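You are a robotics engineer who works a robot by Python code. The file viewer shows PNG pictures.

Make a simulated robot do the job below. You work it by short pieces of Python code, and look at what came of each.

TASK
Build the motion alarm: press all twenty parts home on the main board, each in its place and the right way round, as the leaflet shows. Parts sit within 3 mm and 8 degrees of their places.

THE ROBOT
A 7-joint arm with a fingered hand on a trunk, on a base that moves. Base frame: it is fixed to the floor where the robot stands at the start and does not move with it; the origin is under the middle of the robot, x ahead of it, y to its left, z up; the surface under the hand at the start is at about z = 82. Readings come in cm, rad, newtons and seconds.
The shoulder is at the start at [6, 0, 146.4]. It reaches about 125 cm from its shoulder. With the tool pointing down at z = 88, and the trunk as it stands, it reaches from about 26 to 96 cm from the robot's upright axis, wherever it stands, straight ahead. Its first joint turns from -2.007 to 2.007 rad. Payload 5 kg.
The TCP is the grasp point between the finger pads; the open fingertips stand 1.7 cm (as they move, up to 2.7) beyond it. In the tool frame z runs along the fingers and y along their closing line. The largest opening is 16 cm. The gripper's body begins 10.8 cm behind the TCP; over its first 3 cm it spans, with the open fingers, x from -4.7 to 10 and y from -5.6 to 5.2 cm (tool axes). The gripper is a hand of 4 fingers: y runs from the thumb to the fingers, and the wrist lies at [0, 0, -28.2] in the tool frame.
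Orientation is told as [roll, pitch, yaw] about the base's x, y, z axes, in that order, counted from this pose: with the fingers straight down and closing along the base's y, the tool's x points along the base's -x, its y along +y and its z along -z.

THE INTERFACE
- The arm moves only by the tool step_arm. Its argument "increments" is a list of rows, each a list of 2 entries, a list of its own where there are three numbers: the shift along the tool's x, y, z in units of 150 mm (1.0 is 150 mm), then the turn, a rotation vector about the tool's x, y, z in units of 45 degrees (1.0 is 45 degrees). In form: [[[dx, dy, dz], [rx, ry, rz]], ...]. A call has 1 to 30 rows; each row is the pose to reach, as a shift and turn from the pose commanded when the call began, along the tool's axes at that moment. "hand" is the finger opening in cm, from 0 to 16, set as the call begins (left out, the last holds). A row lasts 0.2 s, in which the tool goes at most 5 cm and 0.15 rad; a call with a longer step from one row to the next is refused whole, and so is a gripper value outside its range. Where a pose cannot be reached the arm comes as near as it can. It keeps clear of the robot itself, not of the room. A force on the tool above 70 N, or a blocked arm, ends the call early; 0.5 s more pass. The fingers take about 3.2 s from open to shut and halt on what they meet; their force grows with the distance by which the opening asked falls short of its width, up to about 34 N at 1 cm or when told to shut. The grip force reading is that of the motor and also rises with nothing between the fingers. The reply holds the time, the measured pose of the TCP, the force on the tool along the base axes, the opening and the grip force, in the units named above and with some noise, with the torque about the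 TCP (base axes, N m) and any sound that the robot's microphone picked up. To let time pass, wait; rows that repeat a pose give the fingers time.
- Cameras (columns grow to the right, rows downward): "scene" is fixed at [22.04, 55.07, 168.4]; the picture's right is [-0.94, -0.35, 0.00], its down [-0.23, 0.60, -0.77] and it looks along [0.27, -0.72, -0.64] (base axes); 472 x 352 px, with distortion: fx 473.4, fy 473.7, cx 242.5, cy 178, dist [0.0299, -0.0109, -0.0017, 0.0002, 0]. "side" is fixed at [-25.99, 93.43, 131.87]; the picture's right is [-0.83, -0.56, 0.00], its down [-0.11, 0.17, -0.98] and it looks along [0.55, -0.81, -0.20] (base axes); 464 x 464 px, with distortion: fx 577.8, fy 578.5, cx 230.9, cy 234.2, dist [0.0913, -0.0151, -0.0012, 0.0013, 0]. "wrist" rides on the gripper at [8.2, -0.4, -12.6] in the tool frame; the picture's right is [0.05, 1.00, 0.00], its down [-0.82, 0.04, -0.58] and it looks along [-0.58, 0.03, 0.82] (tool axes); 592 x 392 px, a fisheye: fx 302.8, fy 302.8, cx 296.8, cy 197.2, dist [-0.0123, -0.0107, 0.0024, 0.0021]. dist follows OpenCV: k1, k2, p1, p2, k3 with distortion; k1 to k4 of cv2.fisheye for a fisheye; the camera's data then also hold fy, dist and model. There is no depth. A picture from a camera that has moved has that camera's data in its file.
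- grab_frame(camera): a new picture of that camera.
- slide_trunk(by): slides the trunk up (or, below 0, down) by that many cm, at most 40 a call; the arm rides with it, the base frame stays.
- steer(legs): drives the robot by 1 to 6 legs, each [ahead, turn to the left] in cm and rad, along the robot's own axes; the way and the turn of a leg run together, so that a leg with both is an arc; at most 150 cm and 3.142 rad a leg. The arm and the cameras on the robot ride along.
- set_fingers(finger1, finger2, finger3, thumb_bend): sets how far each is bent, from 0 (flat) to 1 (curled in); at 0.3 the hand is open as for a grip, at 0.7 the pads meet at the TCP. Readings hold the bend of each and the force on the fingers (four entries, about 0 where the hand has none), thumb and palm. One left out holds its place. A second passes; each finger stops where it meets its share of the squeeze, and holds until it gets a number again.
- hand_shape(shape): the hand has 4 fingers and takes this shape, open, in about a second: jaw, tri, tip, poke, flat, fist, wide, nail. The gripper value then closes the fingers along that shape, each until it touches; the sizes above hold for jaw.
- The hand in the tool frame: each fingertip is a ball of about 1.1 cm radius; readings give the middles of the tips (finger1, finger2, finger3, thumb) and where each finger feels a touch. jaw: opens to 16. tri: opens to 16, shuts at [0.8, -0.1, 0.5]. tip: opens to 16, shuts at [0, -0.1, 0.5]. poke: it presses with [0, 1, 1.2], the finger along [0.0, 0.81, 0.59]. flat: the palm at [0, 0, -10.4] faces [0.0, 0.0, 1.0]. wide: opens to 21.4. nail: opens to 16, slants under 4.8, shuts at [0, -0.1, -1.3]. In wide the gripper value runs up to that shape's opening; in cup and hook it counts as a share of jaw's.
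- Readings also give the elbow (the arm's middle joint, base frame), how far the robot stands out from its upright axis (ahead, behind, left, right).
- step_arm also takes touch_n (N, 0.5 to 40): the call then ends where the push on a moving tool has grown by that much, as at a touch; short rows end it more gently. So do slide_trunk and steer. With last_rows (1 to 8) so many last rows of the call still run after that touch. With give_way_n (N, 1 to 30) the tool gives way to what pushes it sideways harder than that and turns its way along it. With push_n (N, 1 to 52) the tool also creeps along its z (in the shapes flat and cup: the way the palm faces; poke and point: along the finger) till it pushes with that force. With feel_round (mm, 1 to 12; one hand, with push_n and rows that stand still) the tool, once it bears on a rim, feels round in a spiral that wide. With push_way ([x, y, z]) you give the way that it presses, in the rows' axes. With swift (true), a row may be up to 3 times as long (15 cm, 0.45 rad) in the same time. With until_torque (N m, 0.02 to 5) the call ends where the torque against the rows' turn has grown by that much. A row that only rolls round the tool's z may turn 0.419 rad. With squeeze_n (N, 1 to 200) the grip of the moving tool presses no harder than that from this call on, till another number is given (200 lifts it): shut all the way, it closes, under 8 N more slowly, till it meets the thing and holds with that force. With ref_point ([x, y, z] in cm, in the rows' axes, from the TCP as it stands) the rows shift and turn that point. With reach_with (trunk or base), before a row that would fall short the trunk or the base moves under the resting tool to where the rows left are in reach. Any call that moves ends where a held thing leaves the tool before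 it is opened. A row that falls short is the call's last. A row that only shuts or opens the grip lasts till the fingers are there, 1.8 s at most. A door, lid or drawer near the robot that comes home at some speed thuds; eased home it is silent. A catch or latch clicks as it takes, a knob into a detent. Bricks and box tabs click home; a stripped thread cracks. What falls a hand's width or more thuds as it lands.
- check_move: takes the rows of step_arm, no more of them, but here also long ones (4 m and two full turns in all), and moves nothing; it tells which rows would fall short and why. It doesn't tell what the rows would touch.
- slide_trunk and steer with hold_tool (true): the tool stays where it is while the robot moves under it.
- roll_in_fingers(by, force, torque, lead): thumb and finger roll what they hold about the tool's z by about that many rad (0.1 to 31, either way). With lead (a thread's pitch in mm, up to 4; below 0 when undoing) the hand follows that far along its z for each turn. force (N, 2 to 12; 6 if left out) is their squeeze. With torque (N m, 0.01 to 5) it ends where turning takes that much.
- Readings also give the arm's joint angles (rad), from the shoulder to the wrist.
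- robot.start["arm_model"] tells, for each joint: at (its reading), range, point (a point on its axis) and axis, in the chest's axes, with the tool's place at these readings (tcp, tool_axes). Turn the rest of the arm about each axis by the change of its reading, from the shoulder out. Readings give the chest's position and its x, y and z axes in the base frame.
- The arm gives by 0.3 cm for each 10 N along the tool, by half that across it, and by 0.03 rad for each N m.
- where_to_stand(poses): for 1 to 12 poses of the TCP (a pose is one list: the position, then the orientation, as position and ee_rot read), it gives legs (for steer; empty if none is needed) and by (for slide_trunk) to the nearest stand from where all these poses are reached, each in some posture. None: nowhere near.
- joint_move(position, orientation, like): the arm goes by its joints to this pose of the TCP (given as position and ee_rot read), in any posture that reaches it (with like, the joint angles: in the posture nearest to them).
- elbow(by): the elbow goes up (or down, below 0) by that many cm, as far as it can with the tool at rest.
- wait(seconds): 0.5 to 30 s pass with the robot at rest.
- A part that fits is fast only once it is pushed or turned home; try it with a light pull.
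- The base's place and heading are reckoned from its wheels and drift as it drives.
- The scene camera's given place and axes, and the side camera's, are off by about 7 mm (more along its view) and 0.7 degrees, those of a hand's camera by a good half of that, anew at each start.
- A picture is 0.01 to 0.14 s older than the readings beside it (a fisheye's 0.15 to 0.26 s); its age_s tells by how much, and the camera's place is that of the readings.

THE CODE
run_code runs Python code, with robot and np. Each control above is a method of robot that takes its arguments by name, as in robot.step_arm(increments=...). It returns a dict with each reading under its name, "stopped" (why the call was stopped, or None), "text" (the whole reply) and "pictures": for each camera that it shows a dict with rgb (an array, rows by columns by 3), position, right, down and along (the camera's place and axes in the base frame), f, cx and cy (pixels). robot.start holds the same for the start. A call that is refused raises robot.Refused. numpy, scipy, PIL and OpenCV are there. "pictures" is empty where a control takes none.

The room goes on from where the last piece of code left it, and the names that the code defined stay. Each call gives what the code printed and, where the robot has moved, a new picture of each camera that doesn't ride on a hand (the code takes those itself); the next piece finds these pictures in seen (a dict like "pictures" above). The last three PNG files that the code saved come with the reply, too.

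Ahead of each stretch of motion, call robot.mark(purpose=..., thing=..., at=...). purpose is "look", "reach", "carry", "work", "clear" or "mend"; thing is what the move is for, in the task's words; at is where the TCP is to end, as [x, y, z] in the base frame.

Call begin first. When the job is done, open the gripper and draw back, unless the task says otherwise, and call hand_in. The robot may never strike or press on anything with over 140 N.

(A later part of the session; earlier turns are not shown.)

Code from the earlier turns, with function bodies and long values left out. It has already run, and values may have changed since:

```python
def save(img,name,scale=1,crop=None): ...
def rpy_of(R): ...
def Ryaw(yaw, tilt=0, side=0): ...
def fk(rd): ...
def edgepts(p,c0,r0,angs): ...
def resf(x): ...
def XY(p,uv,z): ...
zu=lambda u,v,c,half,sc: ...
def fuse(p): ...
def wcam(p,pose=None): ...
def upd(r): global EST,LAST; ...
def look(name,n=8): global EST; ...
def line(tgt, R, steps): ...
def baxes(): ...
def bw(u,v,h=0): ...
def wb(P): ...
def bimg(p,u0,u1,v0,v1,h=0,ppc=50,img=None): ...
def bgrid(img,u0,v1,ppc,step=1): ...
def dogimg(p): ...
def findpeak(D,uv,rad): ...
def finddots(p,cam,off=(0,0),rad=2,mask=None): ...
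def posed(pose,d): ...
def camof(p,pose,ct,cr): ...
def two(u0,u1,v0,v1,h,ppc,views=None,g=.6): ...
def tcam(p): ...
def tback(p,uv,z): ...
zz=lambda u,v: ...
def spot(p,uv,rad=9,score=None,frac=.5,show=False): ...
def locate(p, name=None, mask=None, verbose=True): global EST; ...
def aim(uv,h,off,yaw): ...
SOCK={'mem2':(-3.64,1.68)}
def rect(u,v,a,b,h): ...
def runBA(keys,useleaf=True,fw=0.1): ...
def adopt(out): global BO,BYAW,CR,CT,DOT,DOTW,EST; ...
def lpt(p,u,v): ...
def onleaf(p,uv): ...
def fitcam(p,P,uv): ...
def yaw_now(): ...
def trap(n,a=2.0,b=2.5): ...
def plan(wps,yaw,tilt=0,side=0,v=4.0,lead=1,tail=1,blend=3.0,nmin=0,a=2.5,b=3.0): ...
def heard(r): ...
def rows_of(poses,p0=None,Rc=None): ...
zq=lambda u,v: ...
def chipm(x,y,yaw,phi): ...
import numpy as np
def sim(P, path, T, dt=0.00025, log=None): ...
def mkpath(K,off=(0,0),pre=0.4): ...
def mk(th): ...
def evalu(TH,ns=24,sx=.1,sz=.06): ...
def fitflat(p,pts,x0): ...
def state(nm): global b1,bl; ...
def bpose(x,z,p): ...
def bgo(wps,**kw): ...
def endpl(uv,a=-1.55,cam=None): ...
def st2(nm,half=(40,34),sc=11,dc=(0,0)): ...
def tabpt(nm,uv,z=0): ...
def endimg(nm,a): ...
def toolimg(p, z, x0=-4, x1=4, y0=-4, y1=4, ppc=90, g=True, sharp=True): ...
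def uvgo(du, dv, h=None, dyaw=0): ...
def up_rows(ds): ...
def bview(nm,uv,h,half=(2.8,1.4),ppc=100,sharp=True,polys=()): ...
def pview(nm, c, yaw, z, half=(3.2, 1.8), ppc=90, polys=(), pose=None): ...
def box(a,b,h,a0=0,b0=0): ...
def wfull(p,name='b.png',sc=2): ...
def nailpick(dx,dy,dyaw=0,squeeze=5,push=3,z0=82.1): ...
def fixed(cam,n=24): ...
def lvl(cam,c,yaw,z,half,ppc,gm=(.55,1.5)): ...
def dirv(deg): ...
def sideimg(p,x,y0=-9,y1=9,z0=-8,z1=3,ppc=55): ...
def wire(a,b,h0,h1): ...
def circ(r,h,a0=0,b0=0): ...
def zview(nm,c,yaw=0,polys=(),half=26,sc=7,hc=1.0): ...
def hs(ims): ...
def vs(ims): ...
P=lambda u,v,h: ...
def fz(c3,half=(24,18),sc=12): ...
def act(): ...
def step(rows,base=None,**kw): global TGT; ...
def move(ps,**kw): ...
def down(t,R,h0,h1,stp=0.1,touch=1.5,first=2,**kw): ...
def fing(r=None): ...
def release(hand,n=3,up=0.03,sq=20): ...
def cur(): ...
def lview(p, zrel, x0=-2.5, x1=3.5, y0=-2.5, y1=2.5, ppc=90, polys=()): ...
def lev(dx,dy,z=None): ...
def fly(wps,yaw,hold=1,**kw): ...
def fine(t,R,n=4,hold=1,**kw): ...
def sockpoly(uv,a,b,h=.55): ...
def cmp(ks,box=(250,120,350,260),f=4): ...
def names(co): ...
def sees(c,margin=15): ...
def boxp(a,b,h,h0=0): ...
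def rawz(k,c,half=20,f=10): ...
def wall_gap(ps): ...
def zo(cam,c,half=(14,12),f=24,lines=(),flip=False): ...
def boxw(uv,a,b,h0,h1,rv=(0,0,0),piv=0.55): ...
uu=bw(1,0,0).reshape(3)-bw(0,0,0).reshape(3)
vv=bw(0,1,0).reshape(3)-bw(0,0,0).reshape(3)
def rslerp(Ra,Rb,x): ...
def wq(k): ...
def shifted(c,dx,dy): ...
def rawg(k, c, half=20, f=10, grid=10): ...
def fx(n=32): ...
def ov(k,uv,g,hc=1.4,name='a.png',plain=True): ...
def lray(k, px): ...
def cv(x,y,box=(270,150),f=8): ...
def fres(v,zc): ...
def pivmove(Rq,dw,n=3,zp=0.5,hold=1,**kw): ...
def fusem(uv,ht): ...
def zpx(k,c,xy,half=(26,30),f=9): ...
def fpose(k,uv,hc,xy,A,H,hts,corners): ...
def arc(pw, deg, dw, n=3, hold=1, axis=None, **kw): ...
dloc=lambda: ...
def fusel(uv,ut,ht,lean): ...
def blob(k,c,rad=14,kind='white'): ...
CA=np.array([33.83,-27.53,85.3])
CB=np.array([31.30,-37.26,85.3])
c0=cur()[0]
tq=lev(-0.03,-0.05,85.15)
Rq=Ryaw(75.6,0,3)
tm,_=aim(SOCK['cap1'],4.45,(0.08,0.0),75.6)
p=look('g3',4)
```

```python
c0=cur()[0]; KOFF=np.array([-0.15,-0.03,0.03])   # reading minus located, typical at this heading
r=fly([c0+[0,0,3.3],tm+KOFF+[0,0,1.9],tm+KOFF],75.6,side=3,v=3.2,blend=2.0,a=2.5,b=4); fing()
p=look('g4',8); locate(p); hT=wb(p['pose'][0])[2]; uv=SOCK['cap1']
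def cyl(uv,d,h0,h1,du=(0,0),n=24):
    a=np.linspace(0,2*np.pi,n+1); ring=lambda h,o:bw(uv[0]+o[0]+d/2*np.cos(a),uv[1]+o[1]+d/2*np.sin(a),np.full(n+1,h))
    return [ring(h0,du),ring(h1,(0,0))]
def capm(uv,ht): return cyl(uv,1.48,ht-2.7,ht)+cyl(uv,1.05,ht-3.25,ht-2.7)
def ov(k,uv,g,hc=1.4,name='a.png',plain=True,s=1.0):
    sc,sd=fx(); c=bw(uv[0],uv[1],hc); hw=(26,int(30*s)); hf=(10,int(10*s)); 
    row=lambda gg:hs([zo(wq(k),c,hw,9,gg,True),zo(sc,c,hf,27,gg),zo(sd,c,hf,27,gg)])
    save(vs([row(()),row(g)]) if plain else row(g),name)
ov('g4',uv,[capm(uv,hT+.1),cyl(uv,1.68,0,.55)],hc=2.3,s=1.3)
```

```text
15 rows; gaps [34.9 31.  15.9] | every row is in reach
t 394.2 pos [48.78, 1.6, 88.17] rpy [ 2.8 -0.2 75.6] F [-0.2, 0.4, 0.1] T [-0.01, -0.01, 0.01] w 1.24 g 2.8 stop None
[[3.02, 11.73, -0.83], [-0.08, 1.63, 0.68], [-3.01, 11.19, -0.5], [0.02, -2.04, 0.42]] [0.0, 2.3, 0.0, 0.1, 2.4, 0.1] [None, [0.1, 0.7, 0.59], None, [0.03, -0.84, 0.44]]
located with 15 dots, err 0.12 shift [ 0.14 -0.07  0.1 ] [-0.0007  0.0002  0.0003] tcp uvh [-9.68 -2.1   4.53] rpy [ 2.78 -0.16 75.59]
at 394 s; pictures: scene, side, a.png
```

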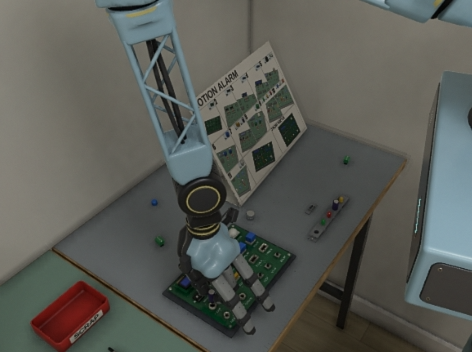

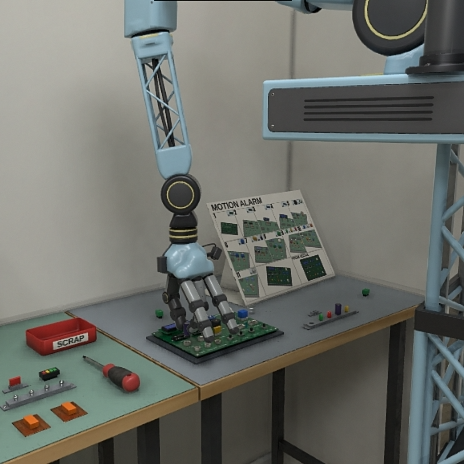

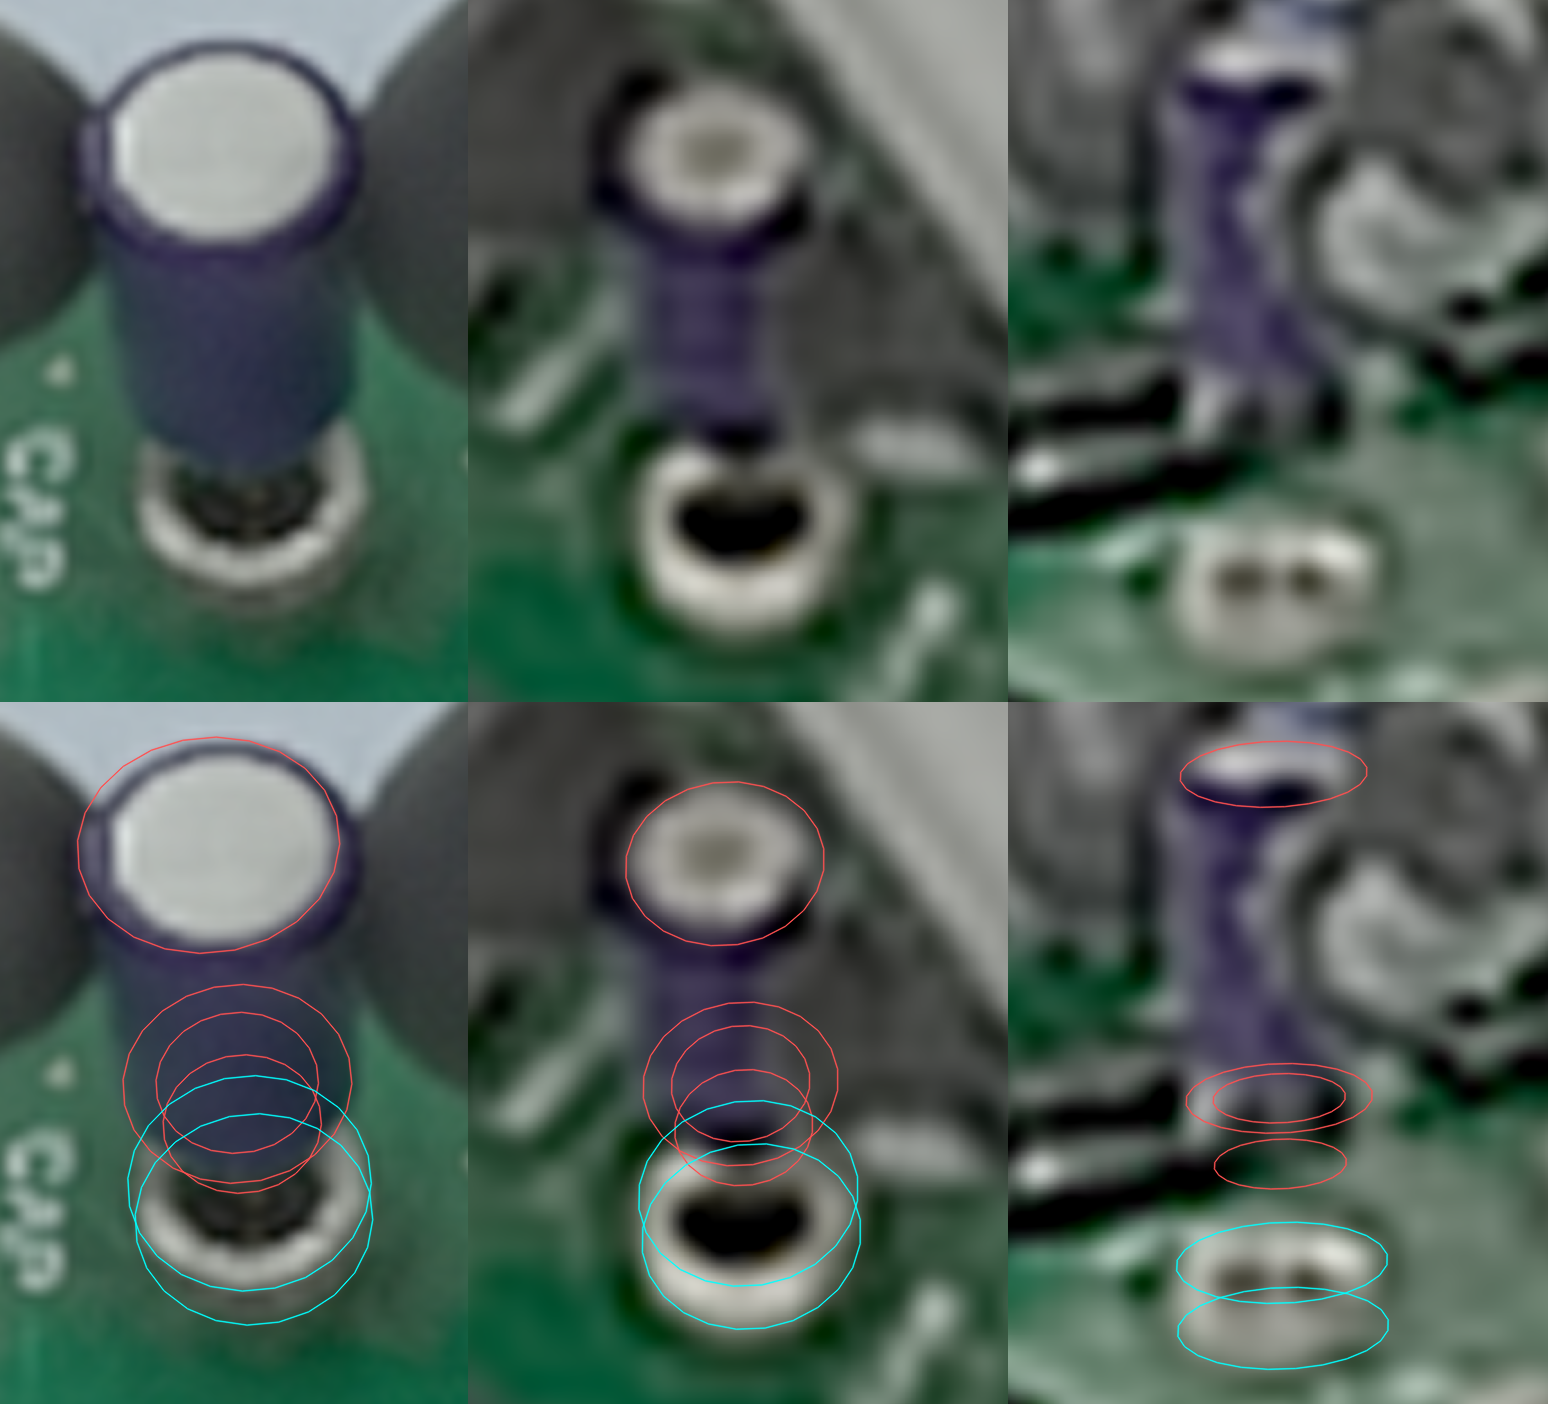

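```python
pa,Ra=cur(); tq=pa-0.05*uu+0.02*vv
robot.mark(purpose="work", thing="first capacitor", at=[float(x) for x in tq-[0,0,1.5]])
r=down(tq,Ra,pa[2]-0.7,pa[2]-2.0,stp=0.12,touch=2.0,first=2)
p=look('g5',8); locate(p); hT=wb(p['pose'][0])[2]
ov('g5',uv,[capm(uv,hT+.2),cyl(uv,1.68,0,.55)],hc=1.8,s=1.2)
```

```text
t 396.5 pos [48.95, 1.73, 87.02] rpy [ 2.8 -0.2 75.6] F [0.5, 0.1, -0.5] T [-0.02, 0.0, 0.0] w 1.32 g 3.0 stop stopped in row 9: the force on the tool changed by as much as was asked; the commanded pose now lies on the row's line, as far along as the tool got
[0.0, 2.4, 0.0, 0.1, 2.4, 0.0] [None, [0.09, 0.7, 0.6], None, [0.11, -0.95, 0.47]]
located with 13 dots, err 0.14 shift [ 0.07 -0.2   0.02] [-0.0004 -0.0007  0.0009] tcp uvh [-9.73 -2.06  3.27] rpy [ 2.69 -0.18 75.6 ]
at 397 s; pictures: scene, side, a.png
```

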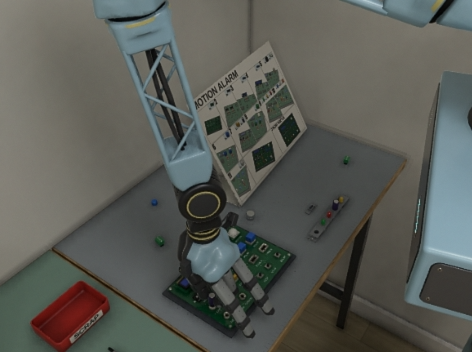

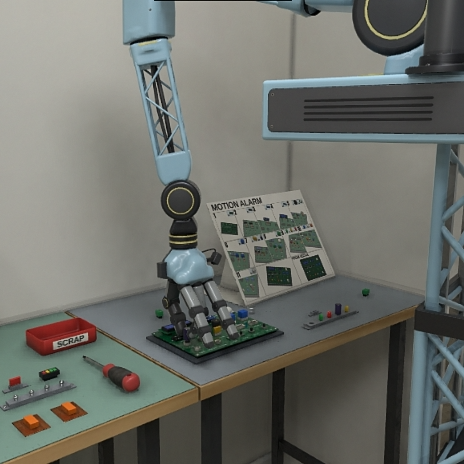

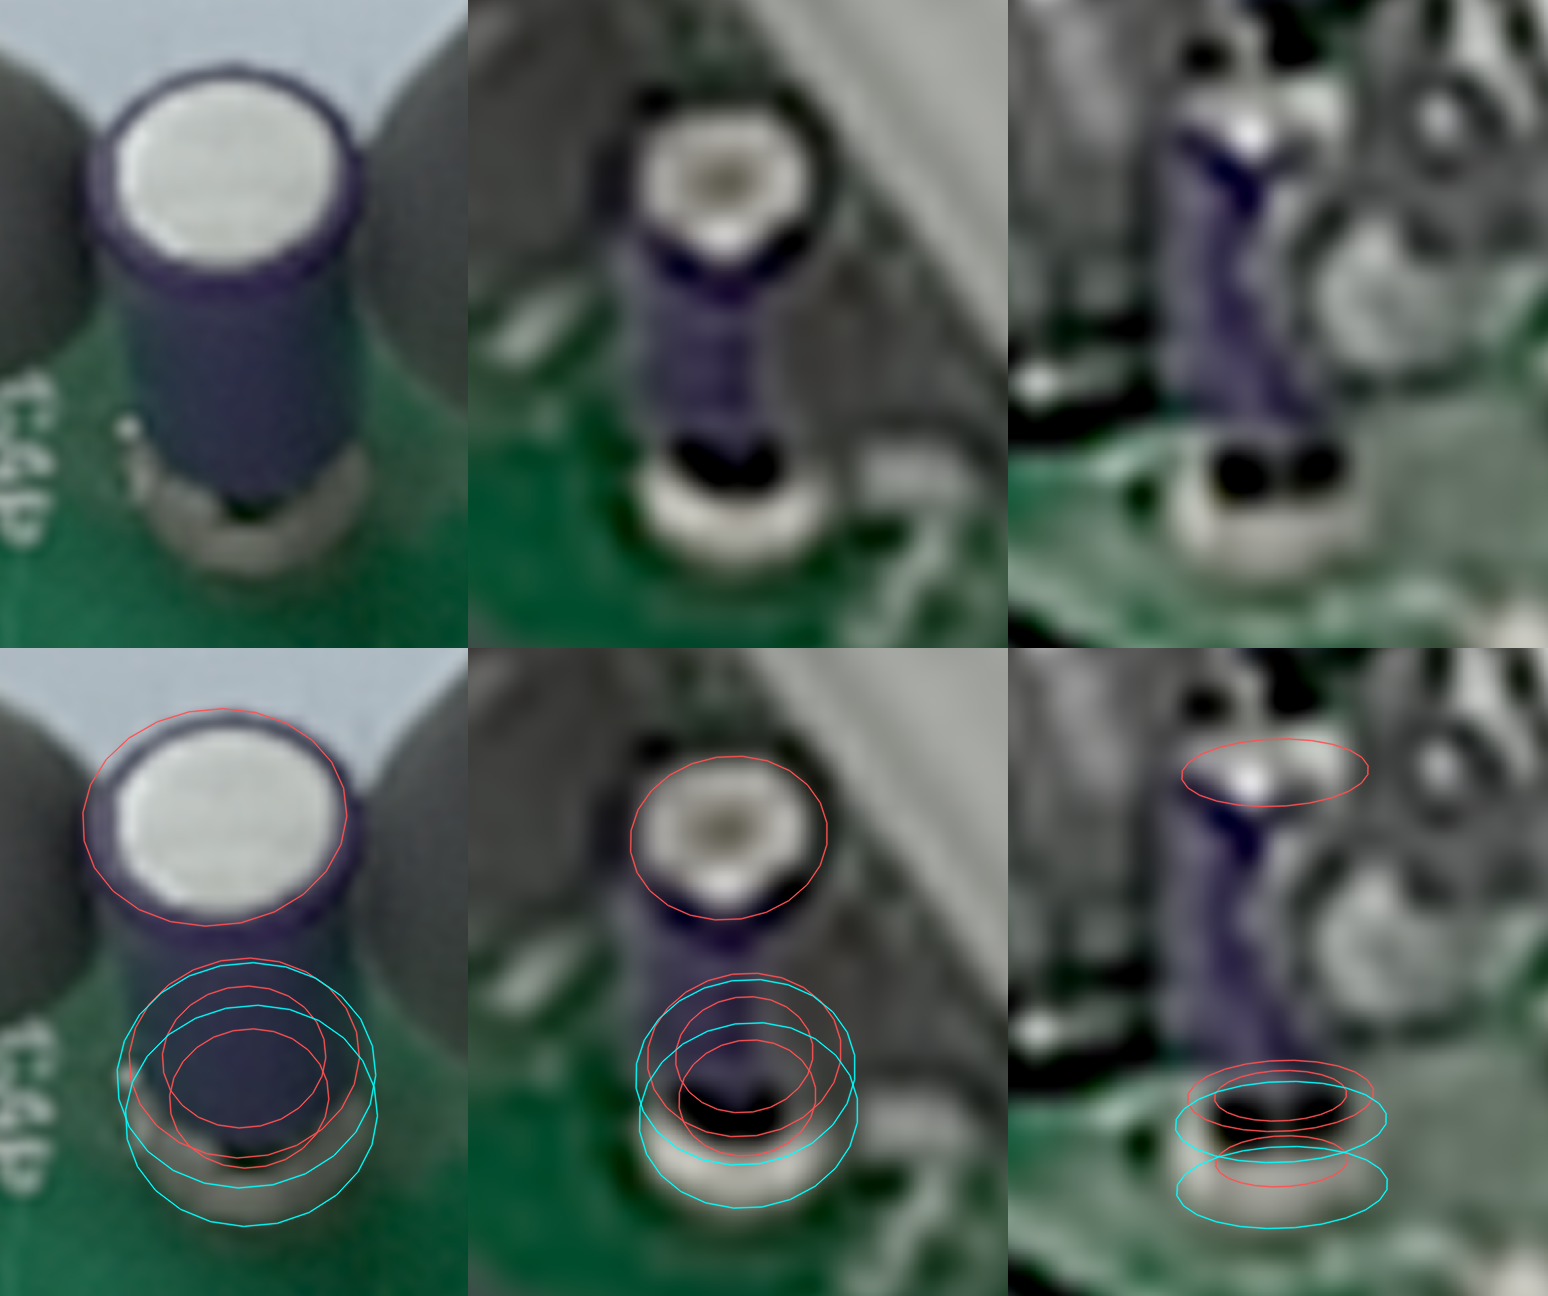

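```python
def stir(rad=0.08,n=6): return [[[rad*np.cos(a)/15,rad*np.sin(a)/15,0],[0,0,0]] for a in np.pi+np.arange(n)*2*np.pi/n]+[[[0,0,0],[0,0,0]]]
r=step(stir(),hand=0.4,squeeze_n=4.2,push_n=6); fing(); print(r['position'],r['ft_force'])
p=look('g6',8); locate(p); hT=wb(p['pose'][0])[2]
ov('g6',uv,[capm(uv,3.1),cyl(uv,1.68,0,.55)],hc=1.8,s=1.2,plain=False)
```

```text
>>> heard: snap
[[3.03, 10.5, 0.04], [-0.08, 1.63, 0.68], [-2.98, 10.48, -0.03], [0.02, -1.91, 0.39]] [0.0, 4.9, 0.1, 0.0, 4.8, 0.0] [None, [-0.03, 0.84, 0.54], None, [-0.02, -0.8, 0.47]]
[48.76, 1.62, 86.38] [0.9, 2.0, 4.6]
located with 13 dots, err 0.07 shift [ 0.15 -0.13  0.03] [-0.0001 -0.0008 -0.0001] tcp uvh [-9.76 -2.11  2.63] rpy [ 2.66 -0.22 75.62]
at 399 s; pictures: scene, side, a.png
```

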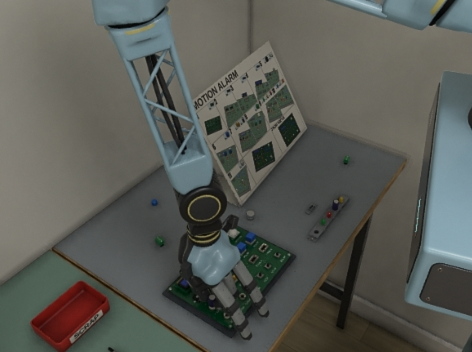

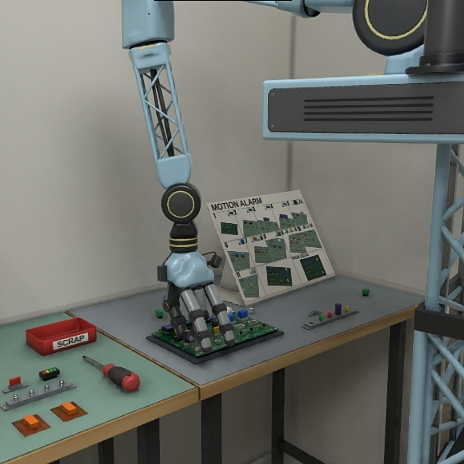

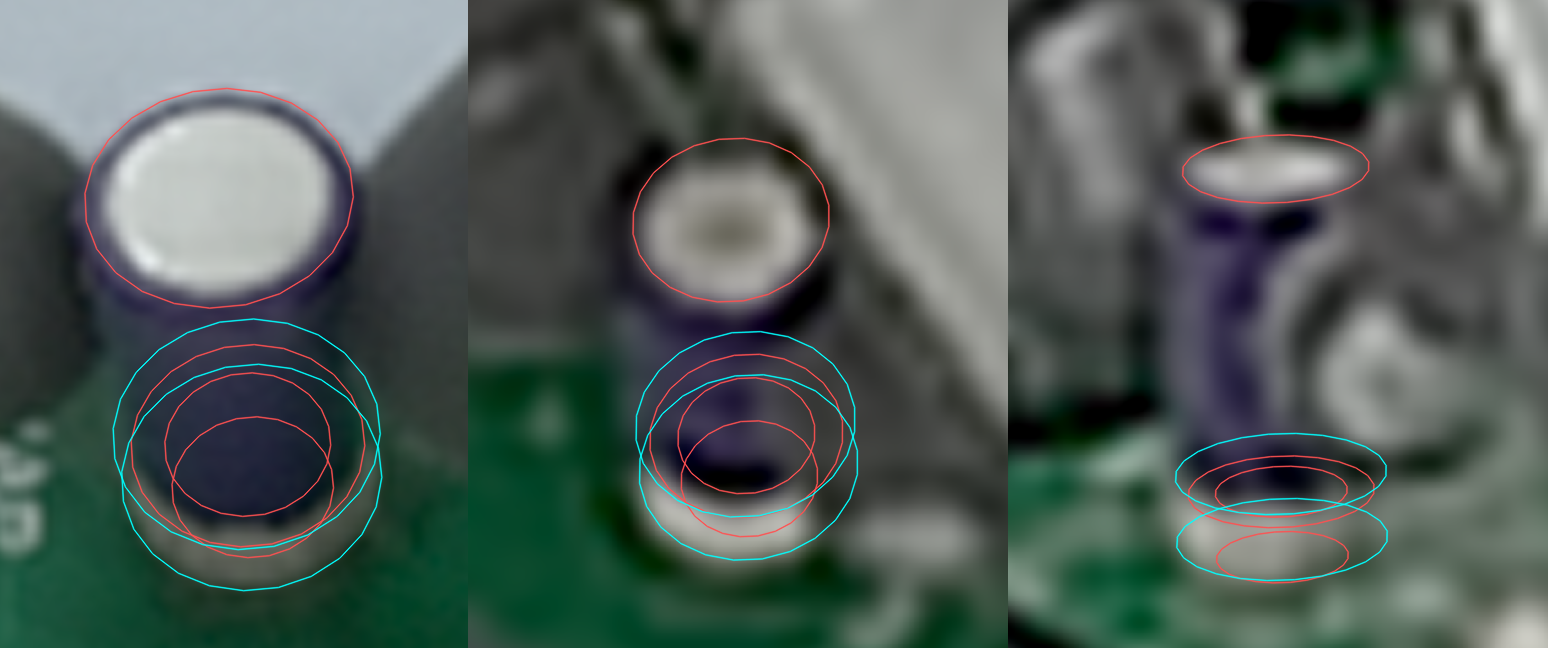

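```python
robot.mark(purpose="clear", thing="first capacitor", at=[48.8,1.6,89.5])
r=release(2.9,n=3,up=0.12)
assert max(r['finger forces'])<0.8
robot.mark(purpose="reach", thing="second capacitor", at=[31.3,-37.3,85.2])
c0=cur()[0]
r=fly([c0+[0,0,4.6],CB+[0.6,1.6,4.2],CB+[0,0,2.3]],75.6,side=3,v=4.0,blend=2.0); fing()
p=look('h1',8); wfull(p,'b.png')
save(lview(p,p['pose'][0][2]-85.45,-2.2,2.2,-2.5,2.5),'a.png')
print(p['pose'][0].round(2),np.degrees(rpy_of(p['pose'][1])).round(1))
```

```text
t 400.3 pos [48.7, 1.46, 86.33] rpy [ 2.8 -0.2 75.6] F [-0.3, -1.0, 0.0] T [-0.01, -0.02, 0.01] w 2.25 g 0.1 stop None
[[3.02, 10.76, -0.21], [0.04, 2.19, 0.54], [-2.99, 10.76, -0.29], [-0.05, -2.5, 0.34]] [0.1, 0.0, 0.2, 0.0, 0.1, 0.0] None
15 rows; gaps [34.9 20.9 15.1] | every row is in reach
t 404.1 pos [31.39, -37.3, 87.56] rpy [ 3.2 -0.1 75.7] F [0.1, -0.4, 0.9] T [0.03, -0.02, -0.03] w 2.75 g 0.0 stop None
[[3.04, 12.35, -1.33], [-0.01, 2.48, 0.57], [-2.97, 12.5, -1.57], [0.03, -2.69, 0.41]] [0.0, 0.1, 0.0, 0.0, 0.0, 0.0] None
[ 31.36 -37.16  87.54] [ 3.1 -0.1 75.7]
at 404 s; pictures: scene, side, b.png, a.png
```

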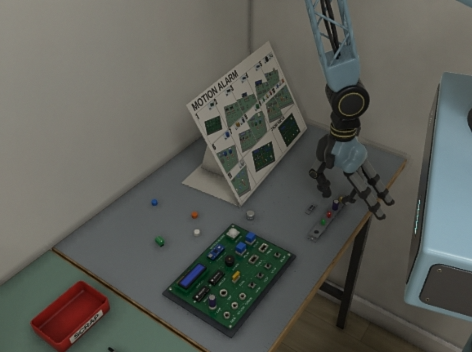

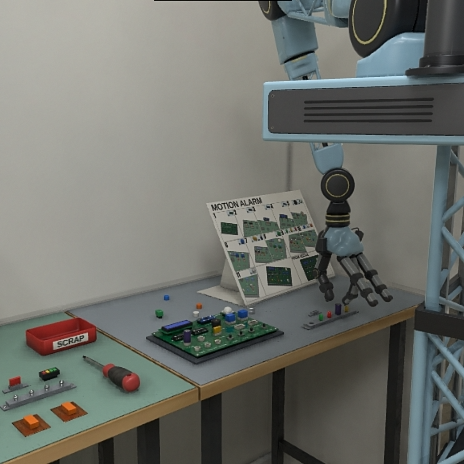

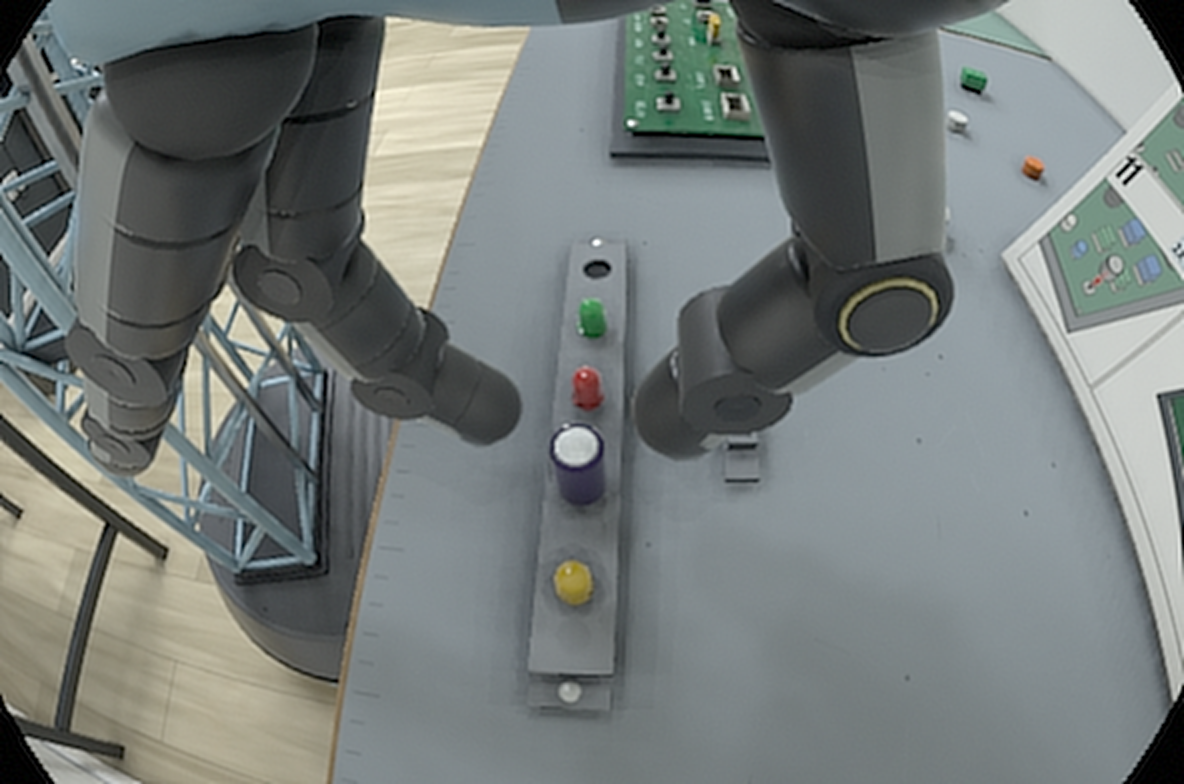

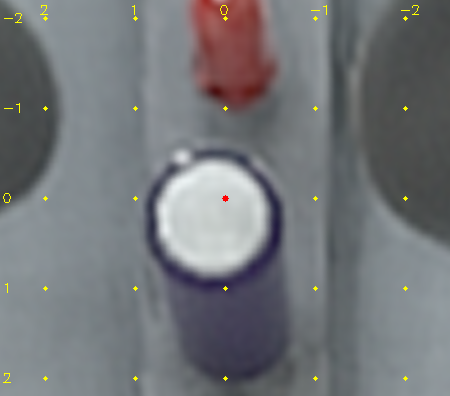

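```python
tq=lev(0.24,0.13,85.3); Rq=Ryaw(75.6,0,3)
r=fine(tq,Rq,n=4,hold=1,touch_n=3)
r=step([[[0,0,0],[0,0,0]]]*6,hand=0.55,squeeze_n=2.7); fing()
p=look('h2',6)
save(lview(p,p['pose'][0][2]-85.45,-2.2,2.2,-2.5,2.5),'a.png'); print(p['pose'][0].round(2))
```

```text
t 405.6 pos [31.37, -37.32, 85.35] rpy [ 3.2 -0.1 75.7] F [-0.2, 0.3, -0.7] T [-0.02, -0.02, -0.01] w 2.75 g 0.0 stop None
[[3.03, 11.77, -0.92], [-0.02, 1.73, 0.59], [-3.03, 11.31, -0.5], [0.02, -1.83, 0.46]] [0.0, 2.5, 0.0, 0.1, 2.5, 0.0] [None, [0.03, 0.83, 0.52], None, [0.04, -0.83, 0.51]]
[ 31.26 -37.27  85.35]
at 408 s; pictures: scene, side, a.png
```

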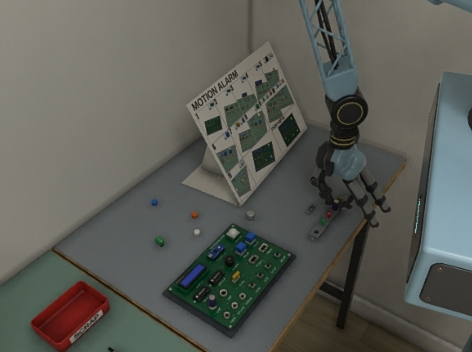

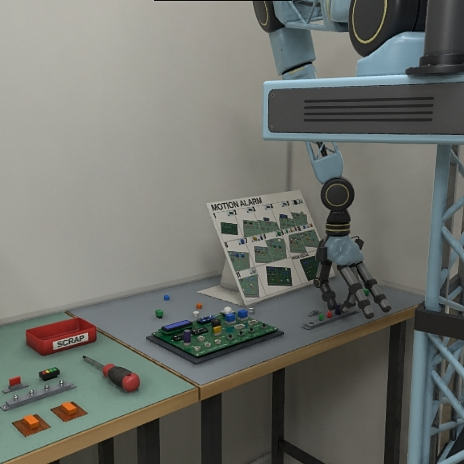

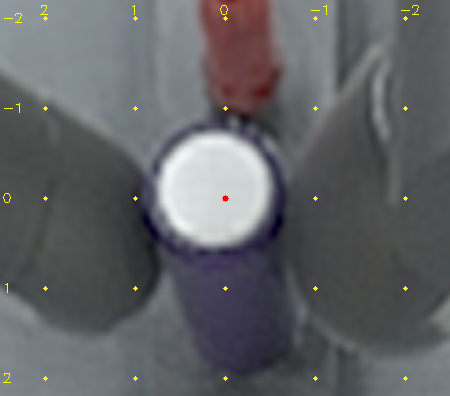

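```python
uv=SOCK['cap2']; tm,_=aim(uv,4.0,(0.0,0.03),75.6); KOFF=np.array([-0.13,0.05,-0.02])
robot.mark(purpose="carry", thing="second capacitor", at=[float(tm[0]),float(tm[1]),86.5])
r=move([(cur()[0]+[0,0,d],cur()[1]) for d in (0.2,0.7,1.4)]); fing()
assert min(r['finger forces'][1],r['finger forces'][4])>1.2
c0=cur()[0]
r=fly([c0+[0,0,3.3],tm+KOFF+[0,0,2.2],tm+KOFF],75.6,side=3,v=3.4,blend=2.0,a=2.5,b=4); fing()
p=look('h4',8); locate(p); hT=wb(p['pose'][0])[2]
def capm(uv,ht): return cyl(uv,1.48,ht-2.5,ht)+cyl(uv,1.05,ht-3.05,ht-2.5)
ov('h4',uv,[capm(uv,hT+.18),cyl(uv,1.68,0,.55)],hc=2.1,s=1.3)
```

```text
t 408.7 pos [31.23, -37.39, 86.86] rpy [ 3.   0.1 75.7] F [-0.9, -0.8, -0.6] T [0.02, 0.02, 0.01] w 1.34 g 2.8 stop None
[[3.03, 11.77, -0.92], [-0.02, 1.73, 0.59], [-3.03, 11.31, -0.5], [0.02, -1.83, 0.46]] [0.0, 2.5, 0.1, 0.0, 2.5, 0.1] [None, [0.01, 0.78, 0.43], None, [0.02, -0.79, 0.5]]
16 rows; gaps [34.9 20.8 14.9] | every row is in reach
t 412.3 pos [47.79, -2.08, 87.56] rpy [ 3.1 -0.1 75.7] F [-0.8, -0.2, -0.8] T [0.01, 0.0, 0.02] w 1.33 g 3.0 stop None
[[3.03, 11.77, -0.92], [-0.02, 1.73, 0.59], [-3.03, 11.31, -0.5], [0.02, -1.83, 0.46]] [0.0, 2.4, 0.0, 0.1, 2.3, 0.1] [None, [-0.07, 0.83, 0.49], None, [0.1, -0.84, 0.57]]
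located with 20 dots, err 0.12 shift [ 0.12 -0.16 -0.05] [ 0.0001  0.0005 -0.0001] tcp uvh [-5.86 -2.18  3.8 ] rpy [ 3.100e+00 -2.000e-02  7.569e+01]
at 412 s; pictures: scene, side, a.png
```

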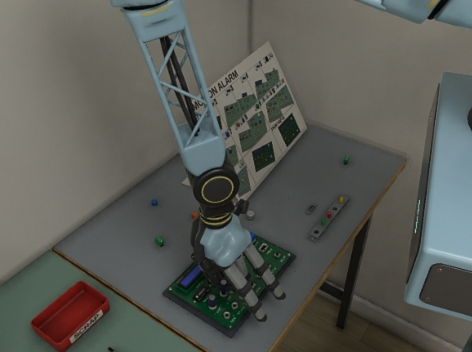

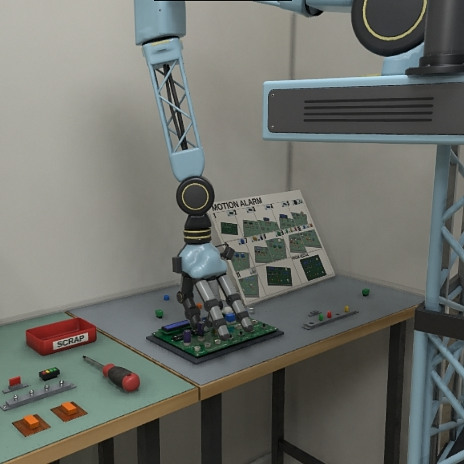

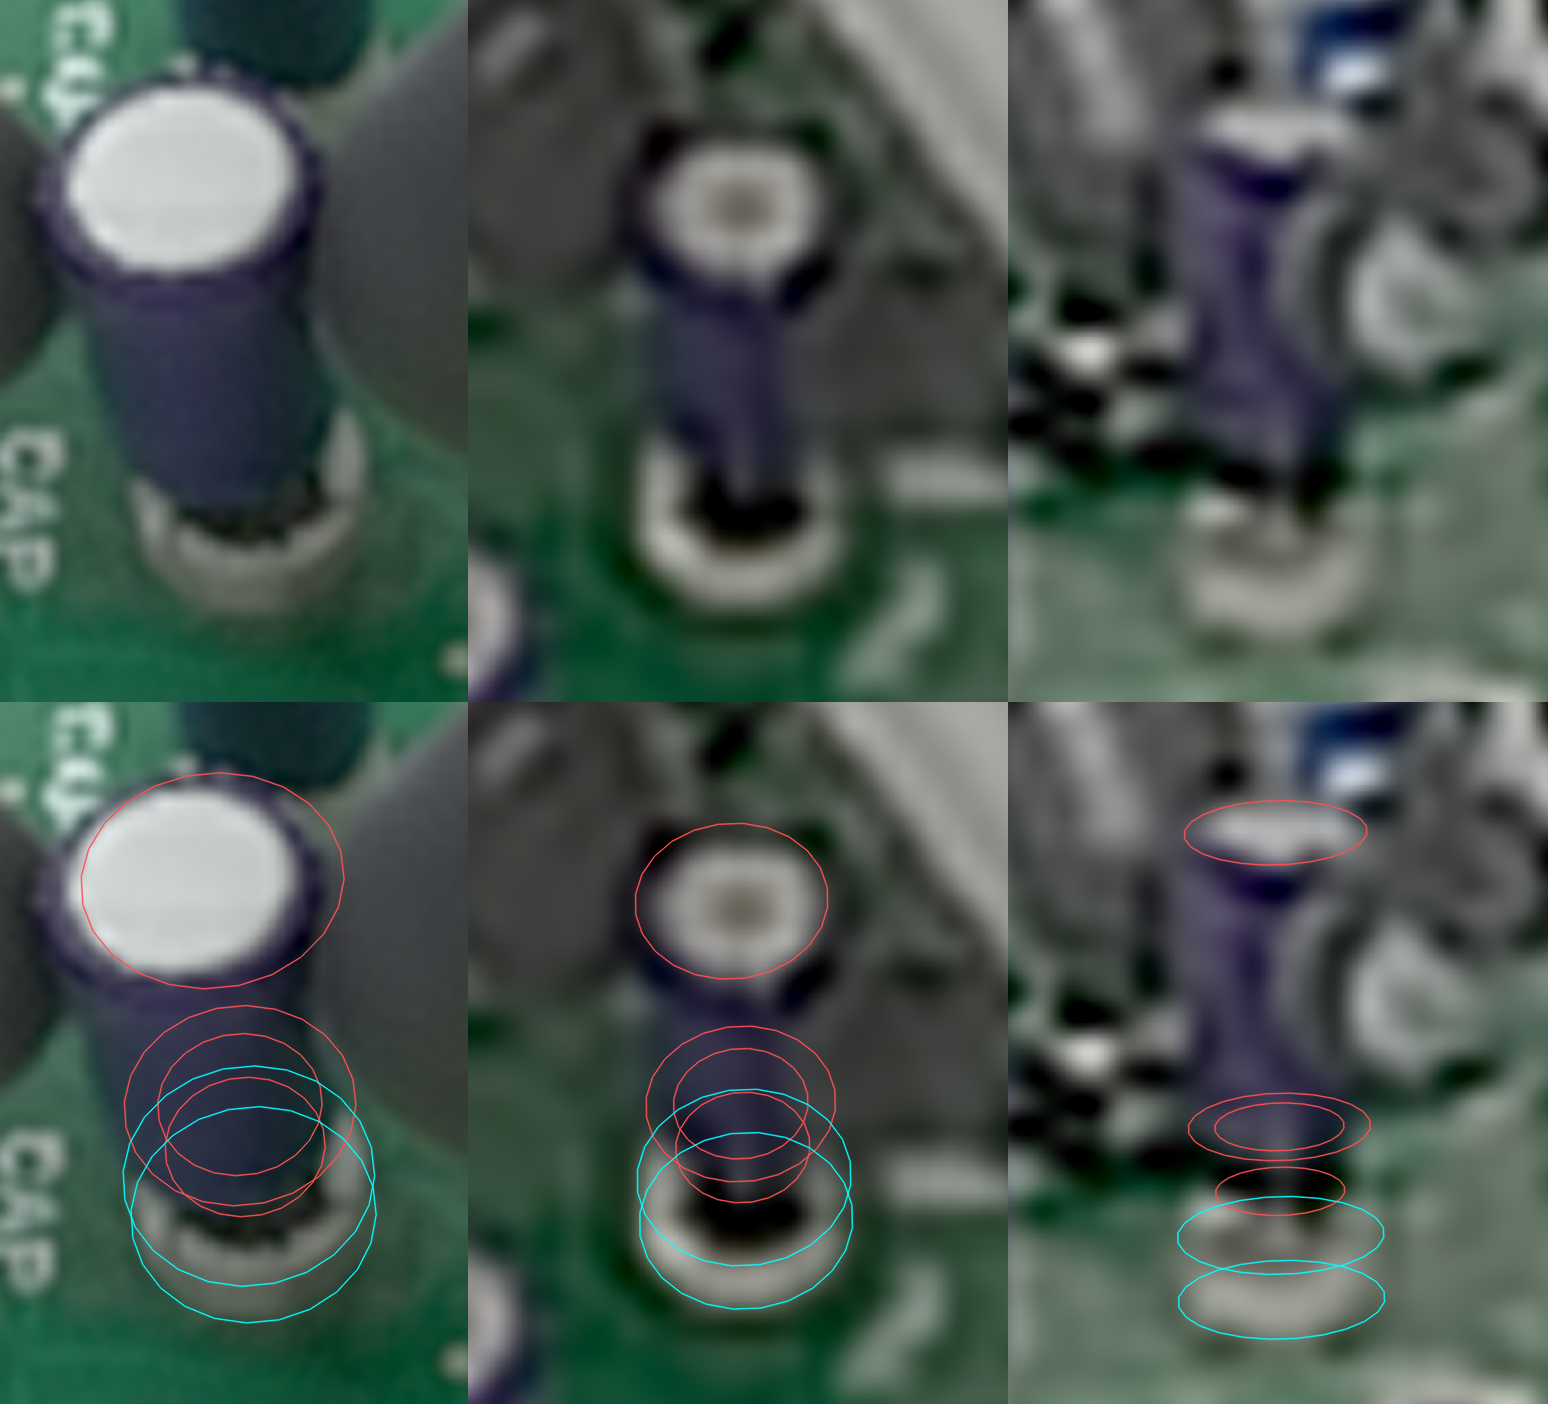

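```python
pa,Ra=cur(); tq=pa-0.03*uu+0.13*vv
robot.mark(purpose="work", thing="second capacitor", at=[float(x) for x in tq-[0,0,1.0]])
r=down(tq,Ra,pa[2]-0.2,pa[2]-1.3,stp=0.12,touch=2.0,first=2)
r=step(stir(),hand=0.4,squeeze_n=4.2,push_n=6); fing(); print(r['position'],r['ft_force'])
p=look('h6',8); locate(p); hT=wb(p['pose'][0])[2]
ov('h6',uv,[capm(uv,3.1),cyl(uv,1.68,0,.55)],hc=1.8,s=1.2,plain=False)
```

```text
t 414.4 pos [47.97, -2.0, 86.96] rpy [ 3.1 -0.1 75.7] F [-0.5, -0.2, -1.2] T [0.03, -0.03, 0.0] w 1.31 g 2.7 stop stopped in row 8: the force on the tool changed by as much as was asked; the commanded pose now lies on the row's line, as far along as the tool got
[0.0, 2.2, 0.1, 0.0, 1.9, 0.1] [None, [-0.05, 0.92, 0.55], None, [-0.04, -0.68, 0.54]]
>>> heard: snap
[[3.06, 10.38, -0.13], [-0.06, 1.62, 0.56], [-3.02, 10.36, 0.05], [0.01, -1.77, 0.32]] [0.0, 4.5, 0.0, 0.0, 4.2, 0.0] [None, [-0.11, 0.8, 0.56], None, [-0.13, -0.77, 0.4]]
[47.93, -2.26, 86.28] [-0.4, -0.4, 5.2]
located with 21 dots, err 0.09 shift [ 0.14 -0.04 -0.09] [ 0.001  -0.0007  0.0007] tcp uvh [-5.9  -2.04  2.48] rpy [ 3.05e+00 -4.00e-02  7.57e+01]
at 417 s; pictures: scene, side, a.png
```

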